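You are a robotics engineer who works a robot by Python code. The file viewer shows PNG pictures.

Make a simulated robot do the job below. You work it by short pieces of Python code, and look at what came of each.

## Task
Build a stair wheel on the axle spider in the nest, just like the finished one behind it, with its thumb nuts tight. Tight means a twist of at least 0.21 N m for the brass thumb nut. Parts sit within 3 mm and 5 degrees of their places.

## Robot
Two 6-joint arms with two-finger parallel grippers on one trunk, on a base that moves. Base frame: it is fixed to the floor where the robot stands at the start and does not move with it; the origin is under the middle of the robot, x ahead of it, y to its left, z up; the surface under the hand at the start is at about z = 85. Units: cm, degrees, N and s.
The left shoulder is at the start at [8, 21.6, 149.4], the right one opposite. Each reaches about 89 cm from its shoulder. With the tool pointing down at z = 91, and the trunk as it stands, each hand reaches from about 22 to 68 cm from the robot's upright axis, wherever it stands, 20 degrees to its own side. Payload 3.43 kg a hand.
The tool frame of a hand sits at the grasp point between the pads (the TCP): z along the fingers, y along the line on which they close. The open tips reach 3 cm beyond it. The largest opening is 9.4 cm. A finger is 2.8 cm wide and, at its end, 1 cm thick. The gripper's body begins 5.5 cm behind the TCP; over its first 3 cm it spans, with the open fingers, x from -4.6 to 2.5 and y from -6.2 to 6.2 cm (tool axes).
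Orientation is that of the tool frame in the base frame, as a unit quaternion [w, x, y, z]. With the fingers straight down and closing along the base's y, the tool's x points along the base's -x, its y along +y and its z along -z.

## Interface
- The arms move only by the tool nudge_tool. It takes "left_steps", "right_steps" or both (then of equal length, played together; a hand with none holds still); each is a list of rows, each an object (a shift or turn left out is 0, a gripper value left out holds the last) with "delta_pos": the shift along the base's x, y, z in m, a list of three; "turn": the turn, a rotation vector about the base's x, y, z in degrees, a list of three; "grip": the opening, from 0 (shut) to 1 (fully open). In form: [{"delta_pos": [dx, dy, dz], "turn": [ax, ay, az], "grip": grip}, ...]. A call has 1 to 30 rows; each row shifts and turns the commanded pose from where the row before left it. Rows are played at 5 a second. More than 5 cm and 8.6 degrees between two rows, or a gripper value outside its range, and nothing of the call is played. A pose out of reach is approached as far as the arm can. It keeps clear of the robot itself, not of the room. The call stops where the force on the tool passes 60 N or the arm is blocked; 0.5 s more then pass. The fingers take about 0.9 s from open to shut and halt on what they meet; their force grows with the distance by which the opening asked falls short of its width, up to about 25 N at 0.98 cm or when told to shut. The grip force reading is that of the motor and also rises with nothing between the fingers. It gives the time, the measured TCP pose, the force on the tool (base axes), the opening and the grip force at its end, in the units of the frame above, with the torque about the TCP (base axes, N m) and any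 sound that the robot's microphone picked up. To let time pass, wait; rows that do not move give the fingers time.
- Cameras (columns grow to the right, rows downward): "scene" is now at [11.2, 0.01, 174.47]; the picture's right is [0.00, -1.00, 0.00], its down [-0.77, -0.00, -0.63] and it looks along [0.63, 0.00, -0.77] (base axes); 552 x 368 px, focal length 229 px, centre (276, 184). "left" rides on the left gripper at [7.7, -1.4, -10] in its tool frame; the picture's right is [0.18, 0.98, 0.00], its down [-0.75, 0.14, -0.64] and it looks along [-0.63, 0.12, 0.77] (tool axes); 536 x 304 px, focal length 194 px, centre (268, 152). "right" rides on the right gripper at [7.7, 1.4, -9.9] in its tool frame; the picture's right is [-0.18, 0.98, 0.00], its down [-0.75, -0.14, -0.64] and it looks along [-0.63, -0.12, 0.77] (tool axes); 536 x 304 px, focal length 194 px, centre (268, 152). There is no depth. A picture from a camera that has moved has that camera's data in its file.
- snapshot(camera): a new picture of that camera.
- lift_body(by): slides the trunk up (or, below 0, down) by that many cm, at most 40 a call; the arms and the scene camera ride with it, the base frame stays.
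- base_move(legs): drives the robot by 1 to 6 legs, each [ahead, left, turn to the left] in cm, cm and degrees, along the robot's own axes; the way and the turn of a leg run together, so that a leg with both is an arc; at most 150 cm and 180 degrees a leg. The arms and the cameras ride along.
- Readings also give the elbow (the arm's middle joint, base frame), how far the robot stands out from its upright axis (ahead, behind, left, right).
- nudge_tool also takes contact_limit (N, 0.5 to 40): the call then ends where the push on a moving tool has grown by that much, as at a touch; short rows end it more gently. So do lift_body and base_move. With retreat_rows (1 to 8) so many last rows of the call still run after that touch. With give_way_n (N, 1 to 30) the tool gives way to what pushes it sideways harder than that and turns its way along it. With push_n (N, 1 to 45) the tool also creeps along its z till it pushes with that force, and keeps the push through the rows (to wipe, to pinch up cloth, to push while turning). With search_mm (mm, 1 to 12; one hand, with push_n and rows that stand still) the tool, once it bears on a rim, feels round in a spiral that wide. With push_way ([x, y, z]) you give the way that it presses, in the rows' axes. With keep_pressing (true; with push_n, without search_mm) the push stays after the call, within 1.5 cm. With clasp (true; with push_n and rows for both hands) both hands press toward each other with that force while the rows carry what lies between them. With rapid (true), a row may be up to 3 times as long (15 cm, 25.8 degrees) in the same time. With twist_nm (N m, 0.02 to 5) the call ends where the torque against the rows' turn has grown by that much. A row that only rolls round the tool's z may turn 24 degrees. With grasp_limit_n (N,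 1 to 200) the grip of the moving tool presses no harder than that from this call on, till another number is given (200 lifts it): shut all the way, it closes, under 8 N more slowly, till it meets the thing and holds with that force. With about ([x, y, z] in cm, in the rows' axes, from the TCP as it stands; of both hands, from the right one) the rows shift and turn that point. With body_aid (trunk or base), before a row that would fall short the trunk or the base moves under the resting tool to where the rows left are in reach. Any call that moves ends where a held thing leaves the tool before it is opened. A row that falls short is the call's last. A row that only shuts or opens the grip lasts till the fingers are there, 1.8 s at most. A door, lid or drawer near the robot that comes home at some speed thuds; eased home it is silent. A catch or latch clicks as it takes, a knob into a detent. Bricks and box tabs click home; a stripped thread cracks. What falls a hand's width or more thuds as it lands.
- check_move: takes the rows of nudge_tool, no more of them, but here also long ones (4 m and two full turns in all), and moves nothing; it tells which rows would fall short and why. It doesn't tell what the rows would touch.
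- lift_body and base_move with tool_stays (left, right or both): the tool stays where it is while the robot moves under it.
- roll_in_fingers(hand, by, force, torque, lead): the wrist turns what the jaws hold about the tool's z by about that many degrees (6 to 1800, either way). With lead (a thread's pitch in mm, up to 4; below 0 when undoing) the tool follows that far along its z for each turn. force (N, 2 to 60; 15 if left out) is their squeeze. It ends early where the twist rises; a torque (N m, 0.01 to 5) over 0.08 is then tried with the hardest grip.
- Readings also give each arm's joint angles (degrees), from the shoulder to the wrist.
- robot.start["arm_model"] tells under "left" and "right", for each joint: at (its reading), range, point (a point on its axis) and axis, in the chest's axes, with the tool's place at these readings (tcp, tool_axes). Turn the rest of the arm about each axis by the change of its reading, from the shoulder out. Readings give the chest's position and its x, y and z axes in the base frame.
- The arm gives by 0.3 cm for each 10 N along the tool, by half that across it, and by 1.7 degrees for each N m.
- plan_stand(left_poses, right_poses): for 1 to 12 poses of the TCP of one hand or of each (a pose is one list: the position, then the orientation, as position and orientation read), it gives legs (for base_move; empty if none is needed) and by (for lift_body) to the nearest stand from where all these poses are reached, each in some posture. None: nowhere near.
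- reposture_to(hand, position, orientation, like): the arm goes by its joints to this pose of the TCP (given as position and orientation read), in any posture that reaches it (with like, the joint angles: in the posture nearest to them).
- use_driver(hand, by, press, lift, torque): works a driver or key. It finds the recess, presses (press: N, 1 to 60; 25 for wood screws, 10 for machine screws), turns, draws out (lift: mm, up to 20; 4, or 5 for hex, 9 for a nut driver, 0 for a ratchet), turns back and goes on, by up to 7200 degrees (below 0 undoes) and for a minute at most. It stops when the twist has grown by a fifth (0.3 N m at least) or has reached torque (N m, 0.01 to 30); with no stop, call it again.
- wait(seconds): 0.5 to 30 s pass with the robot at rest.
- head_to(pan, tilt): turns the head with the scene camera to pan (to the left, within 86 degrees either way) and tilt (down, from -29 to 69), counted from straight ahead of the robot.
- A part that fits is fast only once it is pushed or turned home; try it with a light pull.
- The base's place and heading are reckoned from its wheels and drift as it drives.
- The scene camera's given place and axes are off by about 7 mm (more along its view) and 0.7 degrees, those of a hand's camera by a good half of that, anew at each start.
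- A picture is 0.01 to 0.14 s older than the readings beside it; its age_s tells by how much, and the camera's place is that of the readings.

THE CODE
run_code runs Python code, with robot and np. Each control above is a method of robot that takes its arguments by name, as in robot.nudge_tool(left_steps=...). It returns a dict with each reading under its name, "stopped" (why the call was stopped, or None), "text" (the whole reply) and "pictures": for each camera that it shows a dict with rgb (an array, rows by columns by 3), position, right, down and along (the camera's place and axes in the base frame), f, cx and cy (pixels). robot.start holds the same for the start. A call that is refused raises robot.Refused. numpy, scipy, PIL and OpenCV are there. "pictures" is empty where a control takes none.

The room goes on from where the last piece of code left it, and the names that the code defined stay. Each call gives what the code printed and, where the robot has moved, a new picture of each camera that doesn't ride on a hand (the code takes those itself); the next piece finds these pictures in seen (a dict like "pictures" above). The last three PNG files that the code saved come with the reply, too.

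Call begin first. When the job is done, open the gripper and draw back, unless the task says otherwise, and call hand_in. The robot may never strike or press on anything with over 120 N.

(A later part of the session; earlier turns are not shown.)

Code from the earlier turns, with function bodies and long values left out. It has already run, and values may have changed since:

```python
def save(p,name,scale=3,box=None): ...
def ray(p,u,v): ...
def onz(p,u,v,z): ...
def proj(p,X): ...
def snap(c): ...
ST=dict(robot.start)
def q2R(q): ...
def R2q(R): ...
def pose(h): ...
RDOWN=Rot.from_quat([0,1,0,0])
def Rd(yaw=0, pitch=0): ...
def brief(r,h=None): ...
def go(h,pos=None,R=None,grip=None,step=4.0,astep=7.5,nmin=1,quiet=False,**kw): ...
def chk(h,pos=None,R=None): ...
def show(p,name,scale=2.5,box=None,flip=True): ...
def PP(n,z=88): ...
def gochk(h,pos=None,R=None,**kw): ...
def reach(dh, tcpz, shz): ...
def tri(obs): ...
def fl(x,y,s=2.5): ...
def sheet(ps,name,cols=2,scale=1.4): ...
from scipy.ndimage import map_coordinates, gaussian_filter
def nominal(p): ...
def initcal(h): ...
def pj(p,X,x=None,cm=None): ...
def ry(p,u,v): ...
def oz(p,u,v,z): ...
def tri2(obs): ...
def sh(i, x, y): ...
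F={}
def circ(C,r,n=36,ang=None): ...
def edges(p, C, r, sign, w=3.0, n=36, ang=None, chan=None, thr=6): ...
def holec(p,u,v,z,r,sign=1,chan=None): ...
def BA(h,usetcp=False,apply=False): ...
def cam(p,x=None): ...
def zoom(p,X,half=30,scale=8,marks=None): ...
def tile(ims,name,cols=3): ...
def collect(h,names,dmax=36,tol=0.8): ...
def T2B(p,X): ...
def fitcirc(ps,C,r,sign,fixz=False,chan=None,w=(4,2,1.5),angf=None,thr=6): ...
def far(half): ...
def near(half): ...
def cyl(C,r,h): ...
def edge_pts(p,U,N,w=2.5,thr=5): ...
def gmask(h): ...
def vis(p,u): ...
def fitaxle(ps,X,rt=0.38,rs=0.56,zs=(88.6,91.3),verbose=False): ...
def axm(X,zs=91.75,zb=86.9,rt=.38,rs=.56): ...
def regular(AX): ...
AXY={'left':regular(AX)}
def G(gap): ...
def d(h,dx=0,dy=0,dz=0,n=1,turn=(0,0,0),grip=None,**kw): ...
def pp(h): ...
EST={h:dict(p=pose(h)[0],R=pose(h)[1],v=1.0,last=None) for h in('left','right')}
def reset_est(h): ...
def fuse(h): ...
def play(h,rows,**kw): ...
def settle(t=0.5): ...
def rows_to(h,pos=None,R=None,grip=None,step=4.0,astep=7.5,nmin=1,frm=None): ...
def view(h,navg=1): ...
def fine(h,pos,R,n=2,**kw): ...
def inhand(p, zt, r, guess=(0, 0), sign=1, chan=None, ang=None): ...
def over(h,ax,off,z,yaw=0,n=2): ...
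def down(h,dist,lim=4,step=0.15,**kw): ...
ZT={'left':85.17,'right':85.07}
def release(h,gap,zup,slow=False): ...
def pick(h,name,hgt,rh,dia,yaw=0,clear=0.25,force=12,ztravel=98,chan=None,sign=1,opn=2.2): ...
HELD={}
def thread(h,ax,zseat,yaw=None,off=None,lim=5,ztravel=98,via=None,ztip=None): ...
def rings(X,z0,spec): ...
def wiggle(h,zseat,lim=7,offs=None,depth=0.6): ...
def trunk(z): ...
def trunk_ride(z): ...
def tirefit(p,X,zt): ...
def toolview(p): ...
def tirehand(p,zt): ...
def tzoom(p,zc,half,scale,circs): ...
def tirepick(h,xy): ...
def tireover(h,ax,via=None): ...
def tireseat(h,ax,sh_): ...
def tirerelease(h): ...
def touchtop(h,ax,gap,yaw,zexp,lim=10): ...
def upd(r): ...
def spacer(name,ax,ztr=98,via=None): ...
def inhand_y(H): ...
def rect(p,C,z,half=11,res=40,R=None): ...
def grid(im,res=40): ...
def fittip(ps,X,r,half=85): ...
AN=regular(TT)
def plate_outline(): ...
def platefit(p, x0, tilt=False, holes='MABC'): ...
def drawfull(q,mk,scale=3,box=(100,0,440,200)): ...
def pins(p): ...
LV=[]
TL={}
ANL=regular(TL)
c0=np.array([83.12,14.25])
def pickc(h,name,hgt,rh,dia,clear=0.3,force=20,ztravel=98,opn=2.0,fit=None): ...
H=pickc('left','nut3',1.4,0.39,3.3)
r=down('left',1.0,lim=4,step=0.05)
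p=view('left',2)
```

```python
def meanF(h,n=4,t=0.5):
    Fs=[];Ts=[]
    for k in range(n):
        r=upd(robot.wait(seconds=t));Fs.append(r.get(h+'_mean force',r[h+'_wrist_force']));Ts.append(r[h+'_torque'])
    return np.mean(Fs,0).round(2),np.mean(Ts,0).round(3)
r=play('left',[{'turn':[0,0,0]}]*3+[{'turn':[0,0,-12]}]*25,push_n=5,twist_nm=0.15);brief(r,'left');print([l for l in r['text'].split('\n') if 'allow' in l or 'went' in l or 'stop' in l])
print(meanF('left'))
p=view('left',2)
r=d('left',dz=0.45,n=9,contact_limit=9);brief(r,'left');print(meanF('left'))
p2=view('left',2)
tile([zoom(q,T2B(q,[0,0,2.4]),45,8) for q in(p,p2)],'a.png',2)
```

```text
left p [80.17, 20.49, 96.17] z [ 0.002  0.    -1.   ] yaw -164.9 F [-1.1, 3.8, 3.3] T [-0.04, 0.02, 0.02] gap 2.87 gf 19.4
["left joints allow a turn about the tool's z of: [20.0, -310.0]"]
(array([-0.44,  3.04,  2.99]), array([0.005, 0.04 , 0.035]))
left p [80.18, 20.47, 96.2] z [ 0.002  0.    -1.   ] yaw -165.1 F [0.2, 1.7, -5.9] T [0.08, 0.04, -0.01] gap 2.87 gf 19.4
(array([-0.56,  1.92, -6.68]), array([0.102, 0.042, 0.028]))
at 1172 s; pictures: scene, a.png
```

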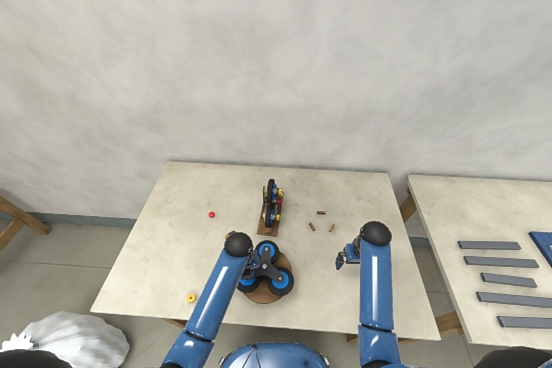

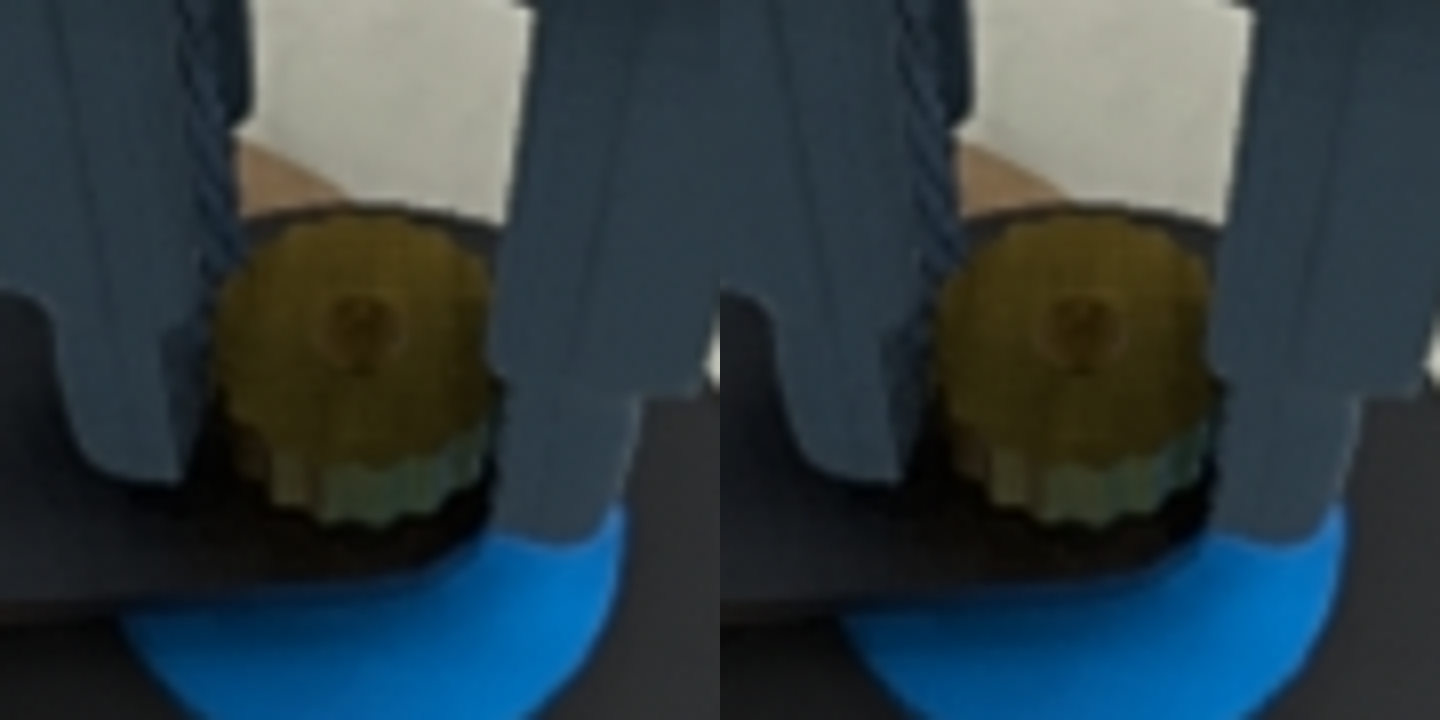

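```python
d('left',0,0.05,-0.32,n=4);print(meanF('left',2))
d('left',grip=G(4.0));settle(1)
reset_est('left')
play('left',[{'turn':[0,0,15]}]*11);settle();brief(ST,'left')
p=view('left',2);print(inhand(p,1.95,0.4),p['tp'])
def centre_on_nut(h,zt):
    for k in range(3):
        p=view(h);o=inhand(p,zt,0.4);print('  nut in tool',o)
        if o is None or o[2]>0.03 or np.linalg.norm(o[0][:2])<0.06: return
        v=p['tR'].apply([o[0][0],o[0][1]+0.025,0]);d(h,v[0]*.8,v[1]*.8,0,n=2)
centre_on_nut('left',1.95)
r=upd(robot.roll_in_fingers(hand='left',by=720,force=12,lead=1.25));reset_est('left');print(r['text'])
p2=view('left',2);print(inhand(p2,1.95,0.4))
tile([zoom(q,T2B(q,[0,0,2.4]),45,8) for q in(p,p2)],'a.png',2)
```

```text
(array([2.14, 0.77, 1.02]), array([-0.045, -0.06 ,  0.02 ]))
left p [80.17, 20.62, 95.99] z [-0.002  0.    -1.   ] yaw -0.0 F [-0.2, 0.5, -0.4] T [0.0, -0.03, 0.01] gap 4.05 gf 0.0
(array([ 0.059, -0.107,  1.95 ]), np.float64(0.419), np.float64(0.004), 36) [80.18 20.62 95.96]
  nut in tool (array([ 0.059, -0.107,  1.95 ]), np.float64(0.418), np.float64(0.004), 36)
  nut in tool (array([ 0.011, -0.01 ,  1.95 ]), np.float64(0.413), np.float64(0.005), 36)
clock: 1230.6
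left_position: [80.21, 20.4, 95.7]
left_orientation: [0.003, 0.003, 1.0, -0.004]
left_wrist_force: [-0.7, -0.7, -0.4]
left_mean force: [-0.07, -0.05, 0.15]
left_torque: [0.02, -0.03, -0.02]
left_finger_gap: 4.53
left_gripper_force: 0.2
left_joint angles: [-20.9, -4.9, 0.0, 105.7, 0.3, -100.2, 20.8]
left_elbow: [50.21, 32.23, 114.1]
right_position: [81.8, -16.25, 98.95]
right_orientation: [-0.001, 0.003, 1.0, 0.001]
right_wrist_force: [0.0, -0.6, 0.1]
right_mean force: [0.01, 0.13, 0.05]
right_torque: [0.02, -0.02, -0.03]
right_finger_gap: 9.37
right_gripper_force: 0.1
right_joint angles: [9.5, -3.8, 0.0, 110.2, 0.0, -106.5, -9.4]
right_elbow: [50.9, -11.14, 114.15]
trunk travel left (down, up): [-83.6, 0.4]
robot x, y, heading: [41.9, 10.61, 0.0]
stands out: [44.9, 40.8, 34.7, 34.7]
chest position: [41.63, 10.86, 150.46]
chest axes: [[1.0, -0.0024, -0.0002], [0.0024, 1.0, 0.0], [0.0002, 0.0, 1.0]]
head pan, tilt: [0.0, 50.1]
fingers rolled: 720.0
strokes: 6
(array([-0.006, -0.018,  1.95 ]), np.float64(0.413), np.float64(0.004), 36)
at 1231 s; pictures: scene, a.png
```

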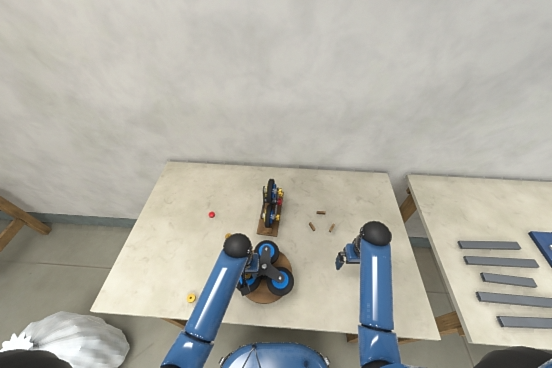

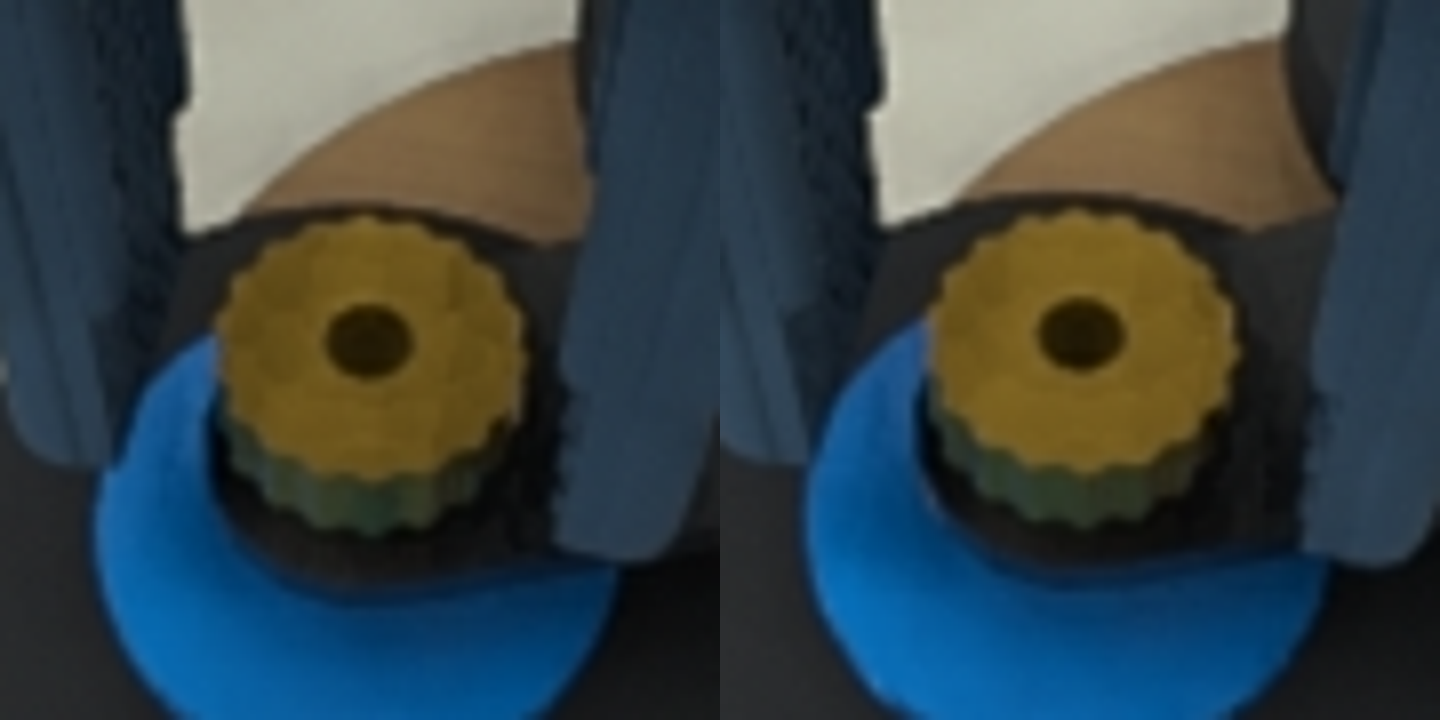

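```python
def keylines(r): return [l for l in r['text'].split('\n') if not l.startswith(('left_','right_','trunk','robot','stands','chest','head','clock'))]
d('left',dz=0.1)
r=upd(robot.roll_in_fingers(hand='left',by=1080,force=12,lead=1.25,torque=0.08));reset_est('left');brief(r,'left');print(keylines(r))
p2=view('left',2);print(inhand(p2,p2['tp'][2]-93.68,0.4))
tile([zoom(q,T2B(q,[0,0,2.4]),45,8) for q in(p2,)],'a.png',1)
```

```text
left p [80.17, 20.54, 95.64] z [ 0.012 -0.005 -1.   ] yaw -9.6 F [0.3, 0.4, 0.3] T [-0.01, 0.0, 0.0] gap 4.56 gf 0.0
STOPPED: the twist at the wrist rose to the torque asked for
['fingers rolled: 405.0', 'strokes: 5', 'stopped: the twist at the wrist rose to the torque asked for']
(array([ 0.048, -0.022,  1.96 ]), np.float64(0.41), np.float64(0.005), 36)
at 1269 s; pictures: scene, a.png
```

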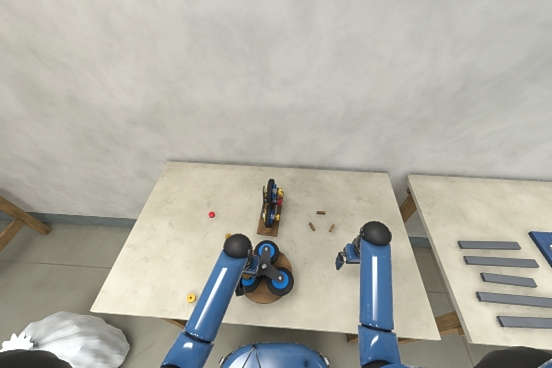

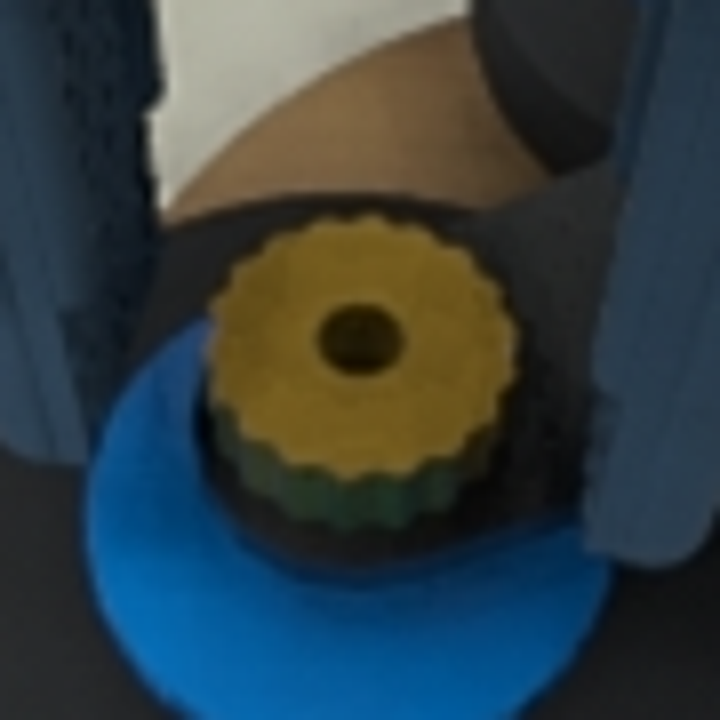

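```python
go('left',[*EST['left']['p'][:2],99],Rd(0),step=1,quiet=True,contact_limit=6)
def startnut(name,ax,y0,via=None):
    H=pickc('left',name,1.4,0.39,3.1,ztravel=98.8)
    go('left',[*EST['left']['p'][:2],98.8],Rd(0),quiet=True)
    if via is not None: go('left',[*via,98.8],Rd(0),quiet=True)
    go('left',[*AXY['left'][ax],98.8],Rd(0),quiet=True);settle()
    t=chk('left',None,Rd(y0));assert t.startswith('every'),t
    go('left',None,Rd(y0),quiet=True);settle()
    over('left',ax,(0,0),96.9,yaw=y0,n=3)
    r=down('left',1.0,lim=4,step=0.05);settle();print('nut bottom',pose('left')[0][2]-H['zb'])
    r=play('left',[{'turn':[0,0,0]}]*3+[{'turn':[0,0,-12]}]*25,push_n=5,twist_nm=0.15);brief(r,'left')
    print(meanF('left',2));p=view('left',2)
    r=d('left',dz=0.4,n=8,contact_limit=9);brief(r,'left');Fm,Tm=meanF('left',3);print('pull',Fm,Tm)
    return p,Fm
p,Fm=startnut('nut2','C',120)
tile([zoom(p,T2B(p,[0,0,2.4]),45,8)],'a.png',1)
```

```text
seen (array([ 0.233, -0.177,  3.95 ]), np.float64(0.408), np.float64(0.01), 36)
   (array([-0.231,  0.224,  1.874]), np.float64(0.413), np.float64(0.005), 36)
   (array([0.06 , 0.002, 1.87 ]), np.float64(0.415), np.float64(0.007), 36)
   (array([0.054, 0.006, 1.87 ]), np.float64(0.415), np.float64(0.007), 36)
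   (array([-0.046,  0.004,  1.854]), np.float64(0.415), np.float64(0.004), 36)
left p [74.27, 40.58, 88.48] z [ 0.004  0.    -1.   ] yaw 0.2 F [0.3, -0.7, 0.2] T [-0.06, -0.01, 0.02] gap 2.83 gf 19.0
inhand (array([ 0.033, -0.035,  1.854]), np.float64(0.412), np.float64(0.008), 36) bottom 3.25
left p [74.34, 40.42, 92.4] z [ 0.004  0.    -1.   ] yaw 0.2 F [0.3, -0.7, -1.4] T [0.0, 0.0, 0.01] gap 2.83 gf 18.4
lifted (array([ 0.022, -0.038,  1.854]), np.float64(0.406), np.float64(0.014), 36)
left p [79.18, 8.69, 96.36] z [-0.005  0.003 -1.   ] yaw 120.0 F [-0.4, 0.7, -2.3] T [0.01, -0.01, 0.0] gap 2.83 gf 18.3
STOPPED: stopped in row 15 (left hand): the force on the tool changed by as much as was asked; the commanded pose now lies on the row's line, as far along as the tool got
nut bottom 93.10617038203519
left p [79.22, 8.77, 96.21] z [ 0.002 -0.002 -1.   ] yaw -179.9 F [2.3, 4.0, 5.2] T [0.0, 0.07, 0.03] gap 2.83 gf 18.5
(array([0.97, 4.07, 5.1 ]), array([ 0.035,  0.03 , -0.015]))
left p [79.23, 8.77, 96.21] z [ 0.  0. -1.] yaw -179.9 F [-0.4, 1.5, -7.6] T [0.03, -0.01, 0.02] gap 2.83 gf 18.6
pull [-0.21  2.62 -7.3 ] [0.017 0.    0.01 ]
at 1312 s; pictures: scene, a.png
```

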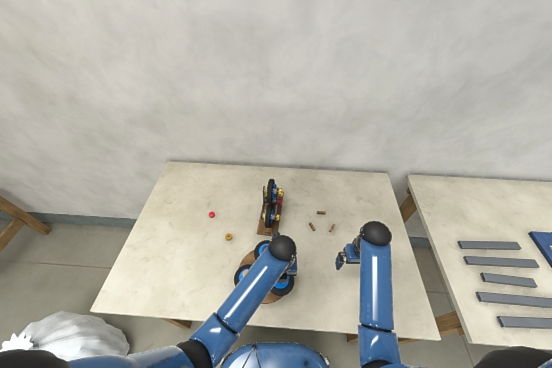

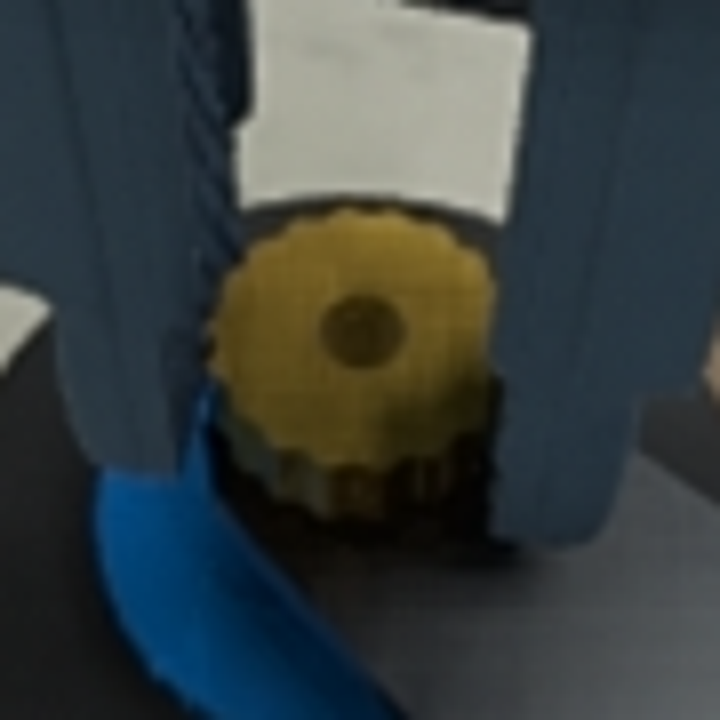

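```python
def rundown(back):
    d('left',0,0.04,-0.25,n=4);settle()
    d('left',grip=G(4.0));settle(1);reset_est('left')
    play('left',[{'turn':[0,0,15]}]*int(back/15));settle()
    fine('left',[*EST['left']['p'][:2],96.1],Rd(0),n=1)
    centre_on_nut('left',1.9)
    r=upd(robot.roll_in_fingers(hand='left',by=1500,force=12,lead=1.25,torque=0.08));reset_est('left');brief(r,'left');print(keylines(r))
    p2=view('left',2);print(inhand(p2,p2['tp'][2]-93.68,0.4));return p2,r
p2,r=rundown(180)
tile([zoom(p2,T2B(p2,[0,0,2.4]),45,8)],'a.png',1)
assert r['stopped']
go('left',[*EST['left']['p'][:2],99],Rd(0),step=1,quiet=True,contact_limit=6)
go('left',[88,30,99],Rd(0),quiet=True)
p,Fm=startnut('nut1','A',135,via=(89.9,28))
tile([zoom(p,T2B(p,[0,0,2.4]),45,8)],'b.png',1)
```

```text
nut in tool (array([0.107, 0.028, 1.9  ]), np.float64(0.412), np.float64(0.009), 36)
  nut in tool (array([-0.061, -0.053,  1.9  ]), np.float64(0.416), np.float64(0.009), 36)
  nut in tool (array([-0.009, -0.052,  1.9  ]), np.float64(0.406), np.float64(0.019), 36)
left p [79.2, 8.66, 95.67] z [-0.003  0.012 -1.   ] yaw 169.6 F [-0.2, -0.3, 0.3] T [0.0, -0.01, -0.03] gap 4.45 gf 0.0
['fingers rolled: 1090.0', 'strokes: 7']
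(array([ 0.013, -0.021,  1.99 ]), np.float64(0.412), np.float64(0.007), 36)
Traceback (most recent call last):
  File "code81", line 12, in <module>
    assert r['stopped']
           ~^^^^^^^^^^^
AssertionError
at 1384 s; pictures: scene, a.png
```

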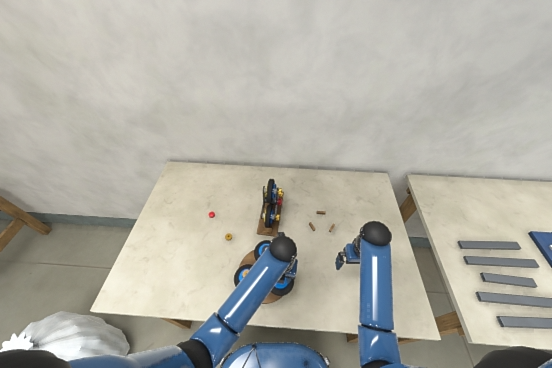

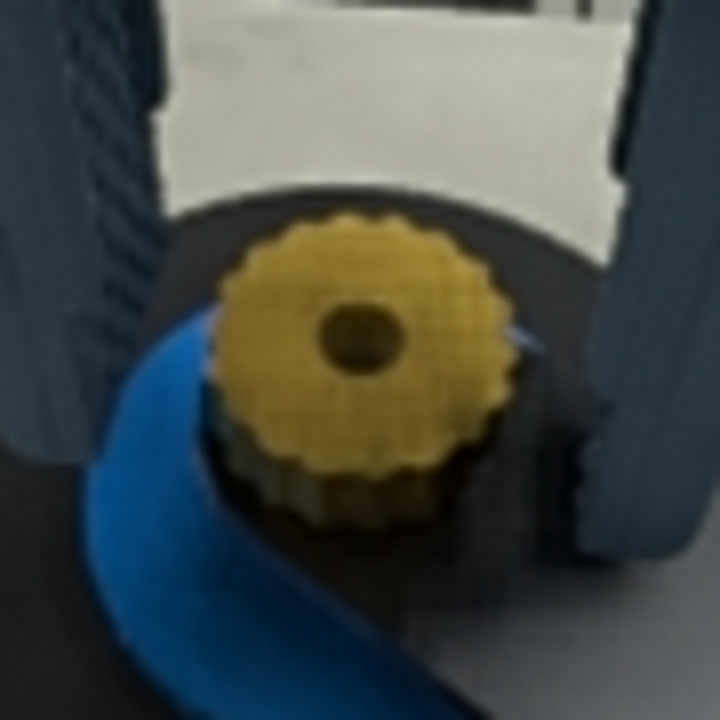

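```python
def unwind(h='left'):
    j=ST[h+'_joint angles']; yaw=j[6]+j[0]
    n=int(np.ceil(abs(yaw)/15))
    if n: play(h,[{'turn':[0,0,-yaw/n]}]*n)
    settle()
print(ST['left_joint angles'])
unwind();fine('left',EST['left']['p'].copy(),Rd(0),n=1);brief(ST,'left')
centre_on_nut('left',1.98)
r=upd(robot.roll_in_fingers(hand='left',by=500,force=12,lead=1.25,torque=0.08));reset_est('left');brief(r,'left');print(keylines(r))
p2=view('left',2);print(inhand(p2,p2['tp'][2]-93.68,0.4))
tile([zoom(p2,T2B(p2,[0,0,2.4]),45,8)],'a.png',1)
```

```text
[-38.9, 3.7, 0.0, 96.0, -0.4, -100.3, -151.5]
left p [79.2, 8.64, 95.63] z [ 0.006  0.002 -1.   ] yaw -0.1 F [0.8, 0.8, 0.4] T [0.01, 0.01, -0.02] gap 4.45 gf 0.2
  nut in tool (array([-0.081,  0.031,  1.98 ]), np.float64(0.416), np.float64(0.006), 36)
  nut in tool (array([-0.082,  0.032,  1.98 ]), np.float64(0.418), np.float64(0.005), 36)
  nut in tool (array([-0.089, -0.064,  1.98 ]), np.float64(0.419), np.float64(0.006), 36)
left p [79.19, 8.65, 95.47] z [ 0.002  0.002 -1.   ] yaw 9.5 F [0.9, 0.3, 0.0] T [0.0, -0.01, 0.01] gap 4.55 gf 0.0
STOPPED: the twist at the wrist rose to the torque asked for
['fingers rolled: 32.0', 'strokes: 2', 'stopped: the twist at the wrist rose to the torque asked for']
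(array([ 0.047, -0.014,  1.79 ]), np.float64(0.411), np.float64(0.006), 36)
at 1406 s; pictures: scene, a.png
```

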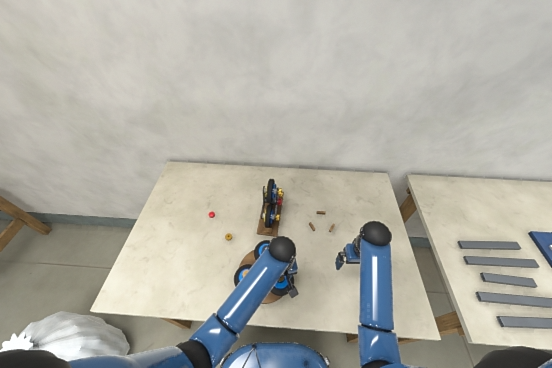

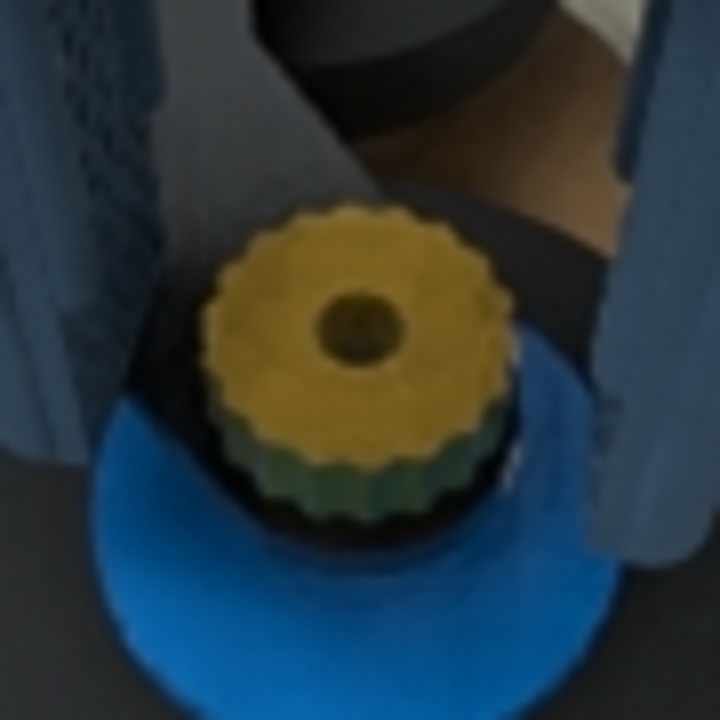

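```python
go('left',[*EST['left']['p'][:2],99],Rd(0),step=1,quiet=True,contact_limit=6)
go('left',[88,30,99],Rd(0),quiet=True)
p,Fm=startnut('nut1','A',135,via=(89.9,28))
tile([zoom(p,T2B(p,[0,0,2.4]),45,8)],'b.png',1)
```

```text
seen (array([-0.017, -0.069,  3.851]), np.float64(0.415), np.float64(0.006), 36)
   (array([0.26 , 0.118, 1.946]), np.float64(0.411), np.float64(0.007), 36)
   (array([ 0.002, -0.033,  1.944]), np.float64(0.414), np.float64(0.005), 36)
left p [98.2, 30.1, 88.53] z [ 0.002 -0.    -1.   ] yaw -0.1 F [-1.3, -1.0, 0.8] T [0.0, -0.01, 0.04] gap 2.89 gf 18.8
inhand (array([ 0.054, -0.038,  1.944]), np.float64(0.412), np.float64(0.011), 36) bottom 3.34
left p [97.95, 30.28, 92.35] z [ 0.002 -0.    -1.   ] yaw -0.1 F [0.2, -0.1, 0.5] T [0.02, -0.04, 0.02] gap 2.89 gf 18.8
lifted (array([ 0.053, -0.03 ,  1.944]), np.float64(0.407), np.float64(0.014), 35)
left p [90.06, 13.74, 96.57] z [ 0.    -0.004 -1.   ] yaw 134.8 F [0.0, 0.0, 0.1] T [-0.01, 0.01, -0.02] gap 2.89 gf 18.8
STOPPED: stopped in row 12 (left hand): the force on the tool changed by as much as was asked; the commanded pose now lies on the row's line, as far along as the tool got
nut bottom 93.22581707069165
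left p [89.77, 13.72, 96.21] z [-0.005  0.005 -1.   ] yaw -165.1 F [-4.5, 2.5, 3.7] T [-0.01, 0.13, 0.03] gap 2.86 gf 17.4
(array([-4.31,  2.86,  4.42]), array([0.02, 0.14, 0.03]))
left p [89.77, 13.73, 96.21] z [-0.006  0.003 -1.   ] yaw -165.1 F [-3.8, 1.4, -5.3] T [0.07, 0.07, -0.02] gap 2.86 gf 17.5
pull [-3.22  0.64 -4.57] [0.067 0.083 0.   ]
at 1447 s; pictures: scene, b.png
```

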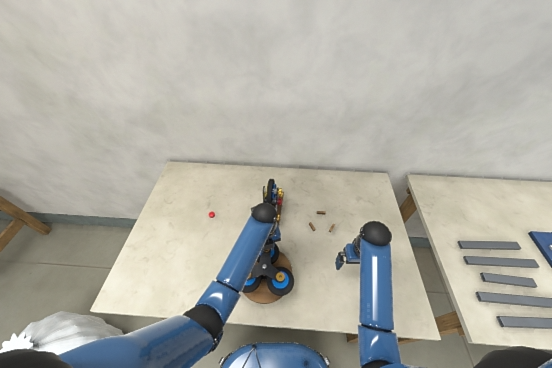

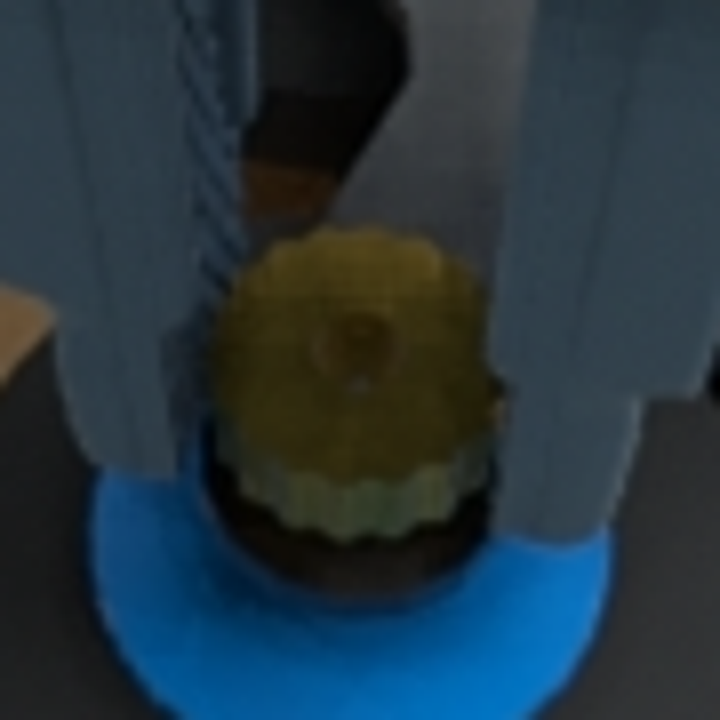

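```python
d('left',-0.12,0,0,n=2)
p2,r=rundown(165)
if not r['stopped']:
    unwind();fine('left',EST['left']['p'].copy(),Rd(0),n=1);centre_on_nut('left',EST['left']['p'][2]-93.7)
    r=upd(robot.roll_in_fingers(hand='left',by=500,force=12,lead=1.25,torque=0.08));reset_est('left');brief(r,'left');print(keylines(r))
    p2=view('left',2);print(inhand(p2,p2['tp'][2]-93.68,0.4))
tile([zoom(p2,T2B(p2,[0,0,2.4]),45,8)],'a.png',1)
```

```text
nut in tool (array([0.03 , 0.162, 1.9  ]), np.float64(0.402), np.float64(0.018), 36)
  nut in tool (array([-0.04 ,  0.069,  1.9  ]), np.float64(0.411), np.float64(0.005), 36)
  nut in tool (array([ 0.062, -0.121,  1.9  ]), np.float64(0.407), np.float64(0.017), 36)
left p [89.81, 13.74, 95.69] z [ 0.003  0.01  -1.   ] yaw -170.5 F [-0.2, -0.2, 0.1] T [0.05, 0.04, 0.0] gap 4.53 gf 0.0
['fingers rolled: 1070.0', 'strokes: 7']
(array([-0.097, -0.028,  2.01 ]), np.float64(0.422), np.float64(0.013), 27)
  nut in tool (array([-0.023,  0.081,  2.046]), np.float64(0.417), np.float64(0.005), 36)
  nut in tool (array([0.042, 0.078, 2.046]), np.float64(0.414), np.float64(0.005), 36)
  nut in tool (array([-0.097, -0.137,  2.046]), np.float64(0.418), np.float64(0.004), 36)
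left p [89.73, 13.62, 95.64] z [ 0.  0. -1.] yaw -101.0 F [0.5, 0.0, 0.5] T [-0.02, 0.0, 0.02] gap 4.44 gf 0.0
STOPPED: the twist at the wrist rose to the torque asked for
['fingers rolled: 128.0', 'strokes: 3', 'stopped: the twist at the wrist rose to the torque asked for']
(array([-0.057, -0.029,  1.96 ]), np.float64(0.416), np.float64(0.011), 32)
at 1548 s; pictures: scene, a.png
```

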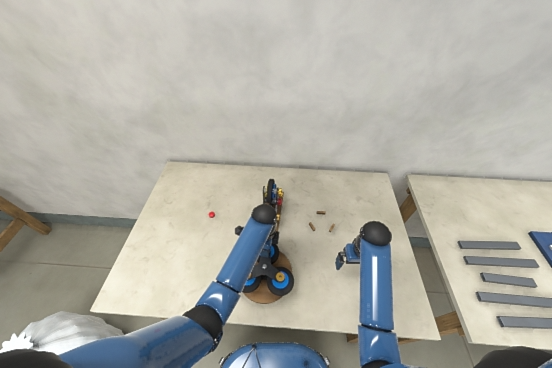

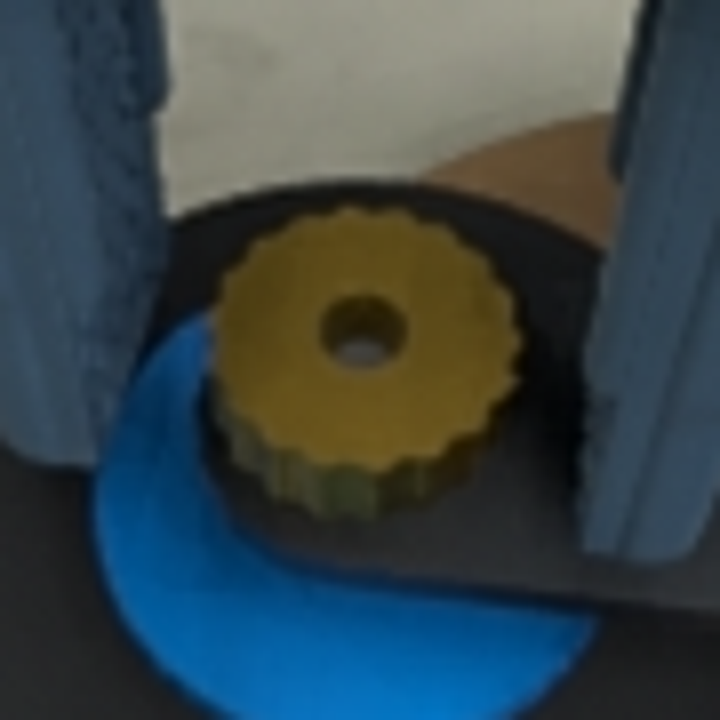

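```python
def tighten(ax,target=0.30,maxturn=90,y0=30):
    h='left'
    fine(h,[*EST[h]['p'][:2],95.7],Rd(y0),n=1,contact_limit=6)
    centre_on_nut(h,2.0)
    F0,T0=meanF(h,6);print('zero',F0,T0)
    d(h,grip=0,grasp_limit_n=200);settle(1);pa=view(h,2);print('gripped',meanF(h,3),ST[h+'_finger_gap'])
    tot=0;log=[]
    while tot<maxturn:
        last=log[-1][1] if log else 0
        st=3 if last<target-0.1 else 1.5
        r=play(h,[{'turn':[0,0,-st/2]}]*2);tot+=st
        Fm,Tm=meanF(h,4);tz=Tm[2]-T0[2]*0.5;log.append((tot,round(tz,3)))
        if tz>=target: break
    print(ax,log);Fm,Tm=meanF(h,10);print('held',Fm,Tm)
    pb=view(h,2)
    play(h,[{'turn':[0,0,0.6]}]);d(h,grip=G(4.4));settle(1.2);reset_est(h)
    return pa,pb
unwind()
pa,pb=tighten('A')
tile([zoom(q,T2B(q,[0,0,2.4]),40,9) for q in(pa,pb)],'a.png',2)
```

```text
nut in tool (array([-0.085, -0.048,  2.   ]), np.float64(0.416), np.float64(0.005), 36)
  nut in tool (array([-0.08 , -0.046,  2.   ]), np.float64(0.415), np.float64(0.004), 36)
  nut in tool (array([0.073, 0.007, 2.   ]), np.float64(0.415), np.float64(0.004), 36)
zero [ 0.12 -0.09  0.14] [ 0.005  0.003 -0.012]
gripped (array([-0.06, -0.3 ,  0.42]), array([-0.007, -0.013, -0.017])) 2.92
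A [(3, np.float64(0.061)), (6, np.float64(0.048)), (9, np.float64(-0.039)), (12, np.float64(0.051)), (15, np.float64(0.064)), (18, np.float64(0.056)), (21, np.float64(0.059)), (24, np.float64(0.081)), (27, np.float64(0.088)), (30, np.float64(0.086)), (33, np.float64(0.096)), (36, np.float64(0.081)), (39, np.float64(0.098)), (42, np.float64(0.086)), (45, np.float64(0.096)), (48, np.float64(0.128)), (51, np.float64(0.111)), (54, np.float64(0.109)), (57, np.float64(0.111)), (60, np.float64(0.114)), (63, np.float64(0.128)), (66, np.float64(0.108)), (69, np.float64(0.148)), (72, np.float64(0.106)), (75, np.float64(0.128)), (78, np.float64(0.121)), (81, np.float64(0.109)), (84, np.float64(0.121)), (87, np.float64(0.136)), (90, np.float64(0.168))]
held [-1.18 -2.37 -0.05] [-0.046 -0.009  0.117]
at 1653 s; pictures: scene, a.png
```

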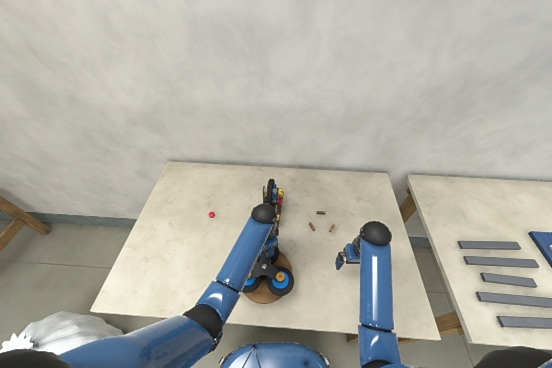

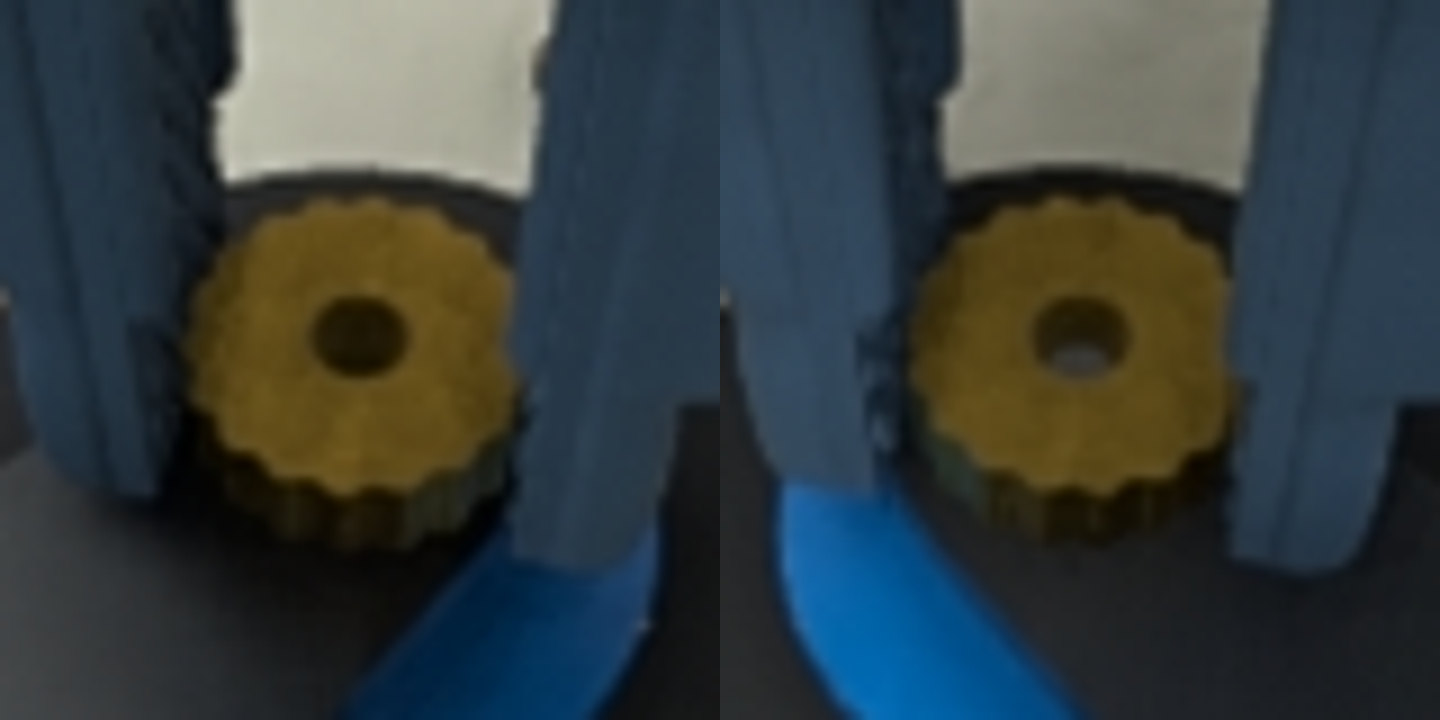

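```python
unwind();fine('left',[*EST['left']['p'][:2],95.65],Rd(0),n=1)
centre_on_nut('left',1.97)
r=upd(robot.roll_in_fingers(hand='left',by=300,force=25,lead=1.25,torque=0.27));reset_est('left');brief(r,'left');print(keylines(r))
p2=view('left',2);print(inhand(p2,p2['tp'][2]-93.68,0.4))
tile([zoom(p2,T2B(p2,[0,0,2.4]),45,8)],'a.png',1)
```

```text
nut in tool (array([-0.065, -0.16 ,  1.97 ]), np.float64(0.412), np.float64(0.005), 36)
  nut in tool (array([-0.049, -0.044,  1.97 ]), np.float64(0.413), np.float64(0.003), 36)
  nut in tool (array([-0.042,  0.062,  1.97 ]), np.float64(0.416), np.float64(0.005), 36)
left p [89.86, 13.69, 95.47] z [-0.006 -0.002 -1.   ] yaw -2.6 F [-0.2, 0.0, 0.8] T [0.0, -0.02, 0.01] gap 4.45 gf 0.0
STOPPED: the twist at the wrist rose to the torque asked for
['fingers rolled: 2.0', 'strokes: 2', 'stopped: the twist at the wrist rose to the torque asked for']
(array([ 0.043, -0.013,  1.8  ]), np.float64(0.414), np.float64(0.007), 36)
at 1670 s; pictures: scene, a.png
```

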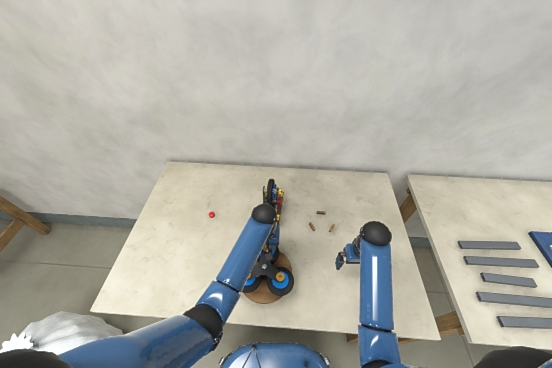

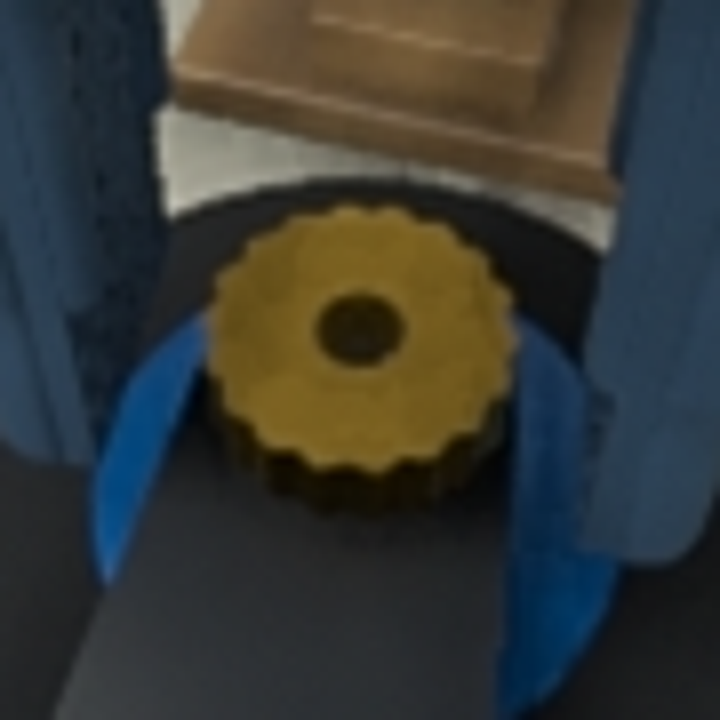

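```python
def yawof(h):
    y=pose(h)[1].apply([0,1,0]);return np.degrees(np.arctan2(-y[0],y[1]))
def knurl(p,zt=None):
    # angle of the knurl in the base frame (mod 360/N) from the top outline
    zt=zt or p['tp'][2]-93.68
    o=inhand(p,zt,0.4);q=toolview(p);C=RDOWN.apply(o[0]) if o else RDOWN.apply([0,0,zt])
    a=np.radians(np.r_[np.arange(-55,55,1.0),np.arange(125,235,1.0)])
    g=p['rgb'].astype(float);g=g[...,0]+g[...,1]-1.0*g[...,2]
    v=0
    for r in(1.42,1.46,1.5):
        U=pj(q,circ(C,r,ang=a));v=v+map_coordinates(g,[U[:,1]-.5,U[:,0]-.5],order=1)
    v=v-gaussian_filter(v,12,mode='nearest')
    sp={N:(v*np.exp(-1j*N*a)).sum() for N in range(14,24)};N=max(sp,key=lambda k:abs(sp[k]))
    return N,round(-np.degrees(np.angle(sp[18]))/18,2)
print(knurl(pa),knurl(pb),knurl(p2))
d('left',grip=0,grasp_limit_n=200);settle(1);p=view('left',2);print('start',yawof('left'),knurl(p),meanF('left',2))
for tw in(0.15,0.21,0.26):
    y0=yawof('left')
    r=play('left',[{'turn':[0,0,-1]}]*12,twist_nm=tw)
    tz=[r['left_torque'][2]];y1=yawof('left')
    for k in range(6): tz.append(upd(robot.wait(seconds=0.5))['left_torque'][2])
    p=view('left',2)
    print(tw,'turned',round(y0-y1,1),r['stopped'],tz,'knurl in hand',knurl(p))
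    play('left',[{'turn':[0,0,0.3]}]);print('  unloaded',meanF('left',3))
```

```text
(18, np.float64(4.28)) (18, np.float64(-2.42)) (18, np.float64(-4.15))
start -2.6351175647265026 (18, np.float64(-4.18)) (array([-0.96,  0.02, -0.14]), array([ 0.025, -0.005, -0.01 ]))
0.15 turned 0.5 stopped in row 2 (left hand): the torque grew by the amount asked; the commanded pose is now the measured one [-0.02, -0.05, -0.06, -0.02, -0.05, -0.04, -0.04] knurl in hand (18, np.float64(-3.94))
  unloaded (array([-0.79,  0.2 ,  3.04]), array([ 0.03 ,  0.017, -0.043]))
0.21 turned 0.3 stopped in row 2 (left hand): the torque grew by the amount asked; the commanded pose is now the measured one [-0.02, -0.04, -0.03, -0.04, -0.08, -0.05, -0.04] knurl in hand (18, np.float64(-3.81))
  unloaded (array([-0.38,  0.12,  0.82]), array([ 0.037, -0.003, -0.063]))
0.26 turned 0.5 stopped in row 3 (left hand): the torque grew by the amount asked; the commanded pose is now the measured one [-0.08, -0.07, -0.04, -0.02, -0.02, -0.02, 0.0] knurl in hand (18, np.float64(-3.7))
  unloaded (array([2.32, 0.3 , 1.06]), array([-0.04, -0.04, -0.08]))
at 1693 s; pictures: scene
```

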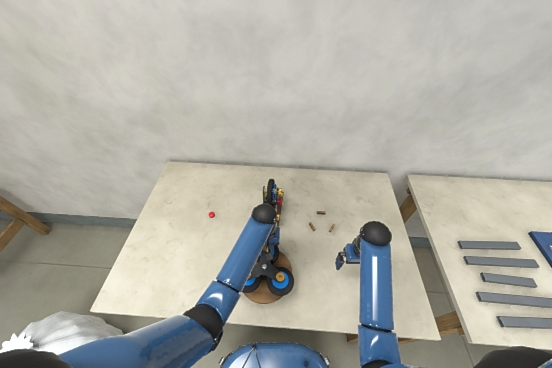

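```python
def probe(steps,h='left',stopat=0.36):
    y0=yawof(h);out=[]
    for st in steps:
        r=play(h,[{'turn':[0,0,-st]}]);t0=r['clock']
        tz=[r[h+'_torque'][2]]
        for k in range(4): tz.append(upd(robot.wait(seconds=0.5))[h+'_torque'][2])
        p=view(h,2);kn=knurl(p)[1]
        print('step',st,'tool turned %.2f'%(y0-yawof(h)),'Tz',tz,'mean %.3f'%np.mean(tz),'knurl',kn,'nut abs %.2f'%((yawof(h)+kn)%20),'F',ST[h+'_wrist_force'])
        if np.mean(tz)>stopat: break
probe([0.3]*10)
```

```text
step 0.3 tool turned 0.34 Tz [0.16, 0.15, 0.1, 0.08, 0.12] mean 0.122 knurl -3.68 nut abs 13.68 F [2.0, 0.1, 0.7]
step 0.3 tool turned 0.34 Tz [0.11, 0.09, 0.1, 0.07, 0.06] mean 0.086 knurl -3.56 nut abs 13.80 F [2.8, -0.2, 1.0]
step 0.3 tool turned 0.69 Tz [0.2, 0.16, 0.11, 0.12, 0.1] mean 0.138 knurl -3.6 nut abs 13.42 F [0.5, 0.1, 3.0]
step 0.3 tool turned 0.92 Tz [0.27, 0.16, 0.14, 0.11, 0.09] mean 0.154 knurl -3.68 nut abs 13.11 F [-0.2, -1.2, 0.8]
step 0.3 tool turned 1.14 Tz [0.28, 0.17, 0.09, 0.15, 0.11] mean 0.160 knurl -3.63 nut abs 12.93 F [-1.0, 1.2, 2.9]
step 0.3 tool turned 1.49 Tz [0.25, 0.17, 0.12, 0.12, 0.1] mean 0.152 knurl -3.64 nut abs 12.58 F [-0.6, 0.3, 1.2]
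step 0.3 tool turned 1.95 Tz [0.26, 0.15, 0.09, 0.13, 0.11] mean 0.148 knurl -3.6 nut abs 12.16 F [3.5, 1.0, 2.0]
step 0.3 tool turned 2.18 Tz [0.23, 0.13, 0.12, 0.1, 0.1] mean 0.136 knurl -3.64 nut abs 11.89 F [3.2, -3.1, 0.7]
step 0.3 tool turned 2.52 Tz [0.26, 0.15, 0.12, 0.12, 0.14] mean 0.158 knurl -3.55 nut abs 11.64 F [-0.9, -2.6, 0.8]
step 0.3 tool turned 2.87 Tz [0.32, 0.14, 0.11, 0.11, 0.13] mean 0.162 knurl -3.51 nut abs 11.33 F [-1.0, -2.4, 0.8]
at 1722 s; pictures: scene
```

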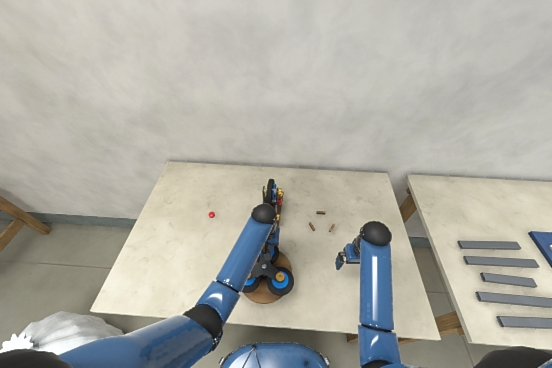

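```python
PIC=[]
def slow(n,rate=0.25,rows=20,tw=0.35,h='left',until=0.235):
    for i in range(n):
        y0=yawof(h)
        r=play(h,[{'turn':[0,0,-rate]}]*rows,twist_nm=tw)
        tz=[r[h+'_torque'][2]]
        for k in range(8): tz.append(upd(robot.wait(seconds=0.5))[h+'_torque'][2])
        p=view(h,2);kn=knurl(p)[1];PIC.append(p)
        print('yaw %.1f turned %.2f'%(yawof(h),y0-yawof(h)),'stop' if r['stopped'] else '','Tz',tz[:3],'rest %.3f'%np.mean(tz[3:]),'knurl',kn,'nut abs %.2f'%((yawof(h)+kn)%20),'F',ST[h+'_wrist_force'])
        if np.mean(tz[3:])>until: break
PIC.append(view('left',2))
slow(4)
C_=np.r_[AXY['left']['A']]+[-3,0]
tile([grid(rect(q,C_,92.3,7,50),50) for q in(PIC[0],PIC[-1])],'a.png',2)
```

```text
yaw -10.1 turned 4.94  Tz [0.2, 0.16, 0.12] rest 0.117 knurl -2.29 nut abs 7.61 F [-2.0, 0.2, -2.4]
yaw -15.1 turned 4.96  Tz [0.26, 0.19, 0.18] rest 0.110 knurl -1.52 nut abs 3.42 F [3.5, 0.4, -0.5]
yaw -20.0 turned 4.98  Tz [0.3, 0.22, 0.14] rest 0.120 knurl -0.52 nut abs 19.44 F [-1.2, -0.2, -0.7]
yaw -25.1 turned 5.03  Tz [0.25, 0.17, 0.15] rest 0.140 knurl 0.97 nut abs 15.90 F [1.5, -3.4, -2.2]
at 1767 s; pictures: scene, a.png
```

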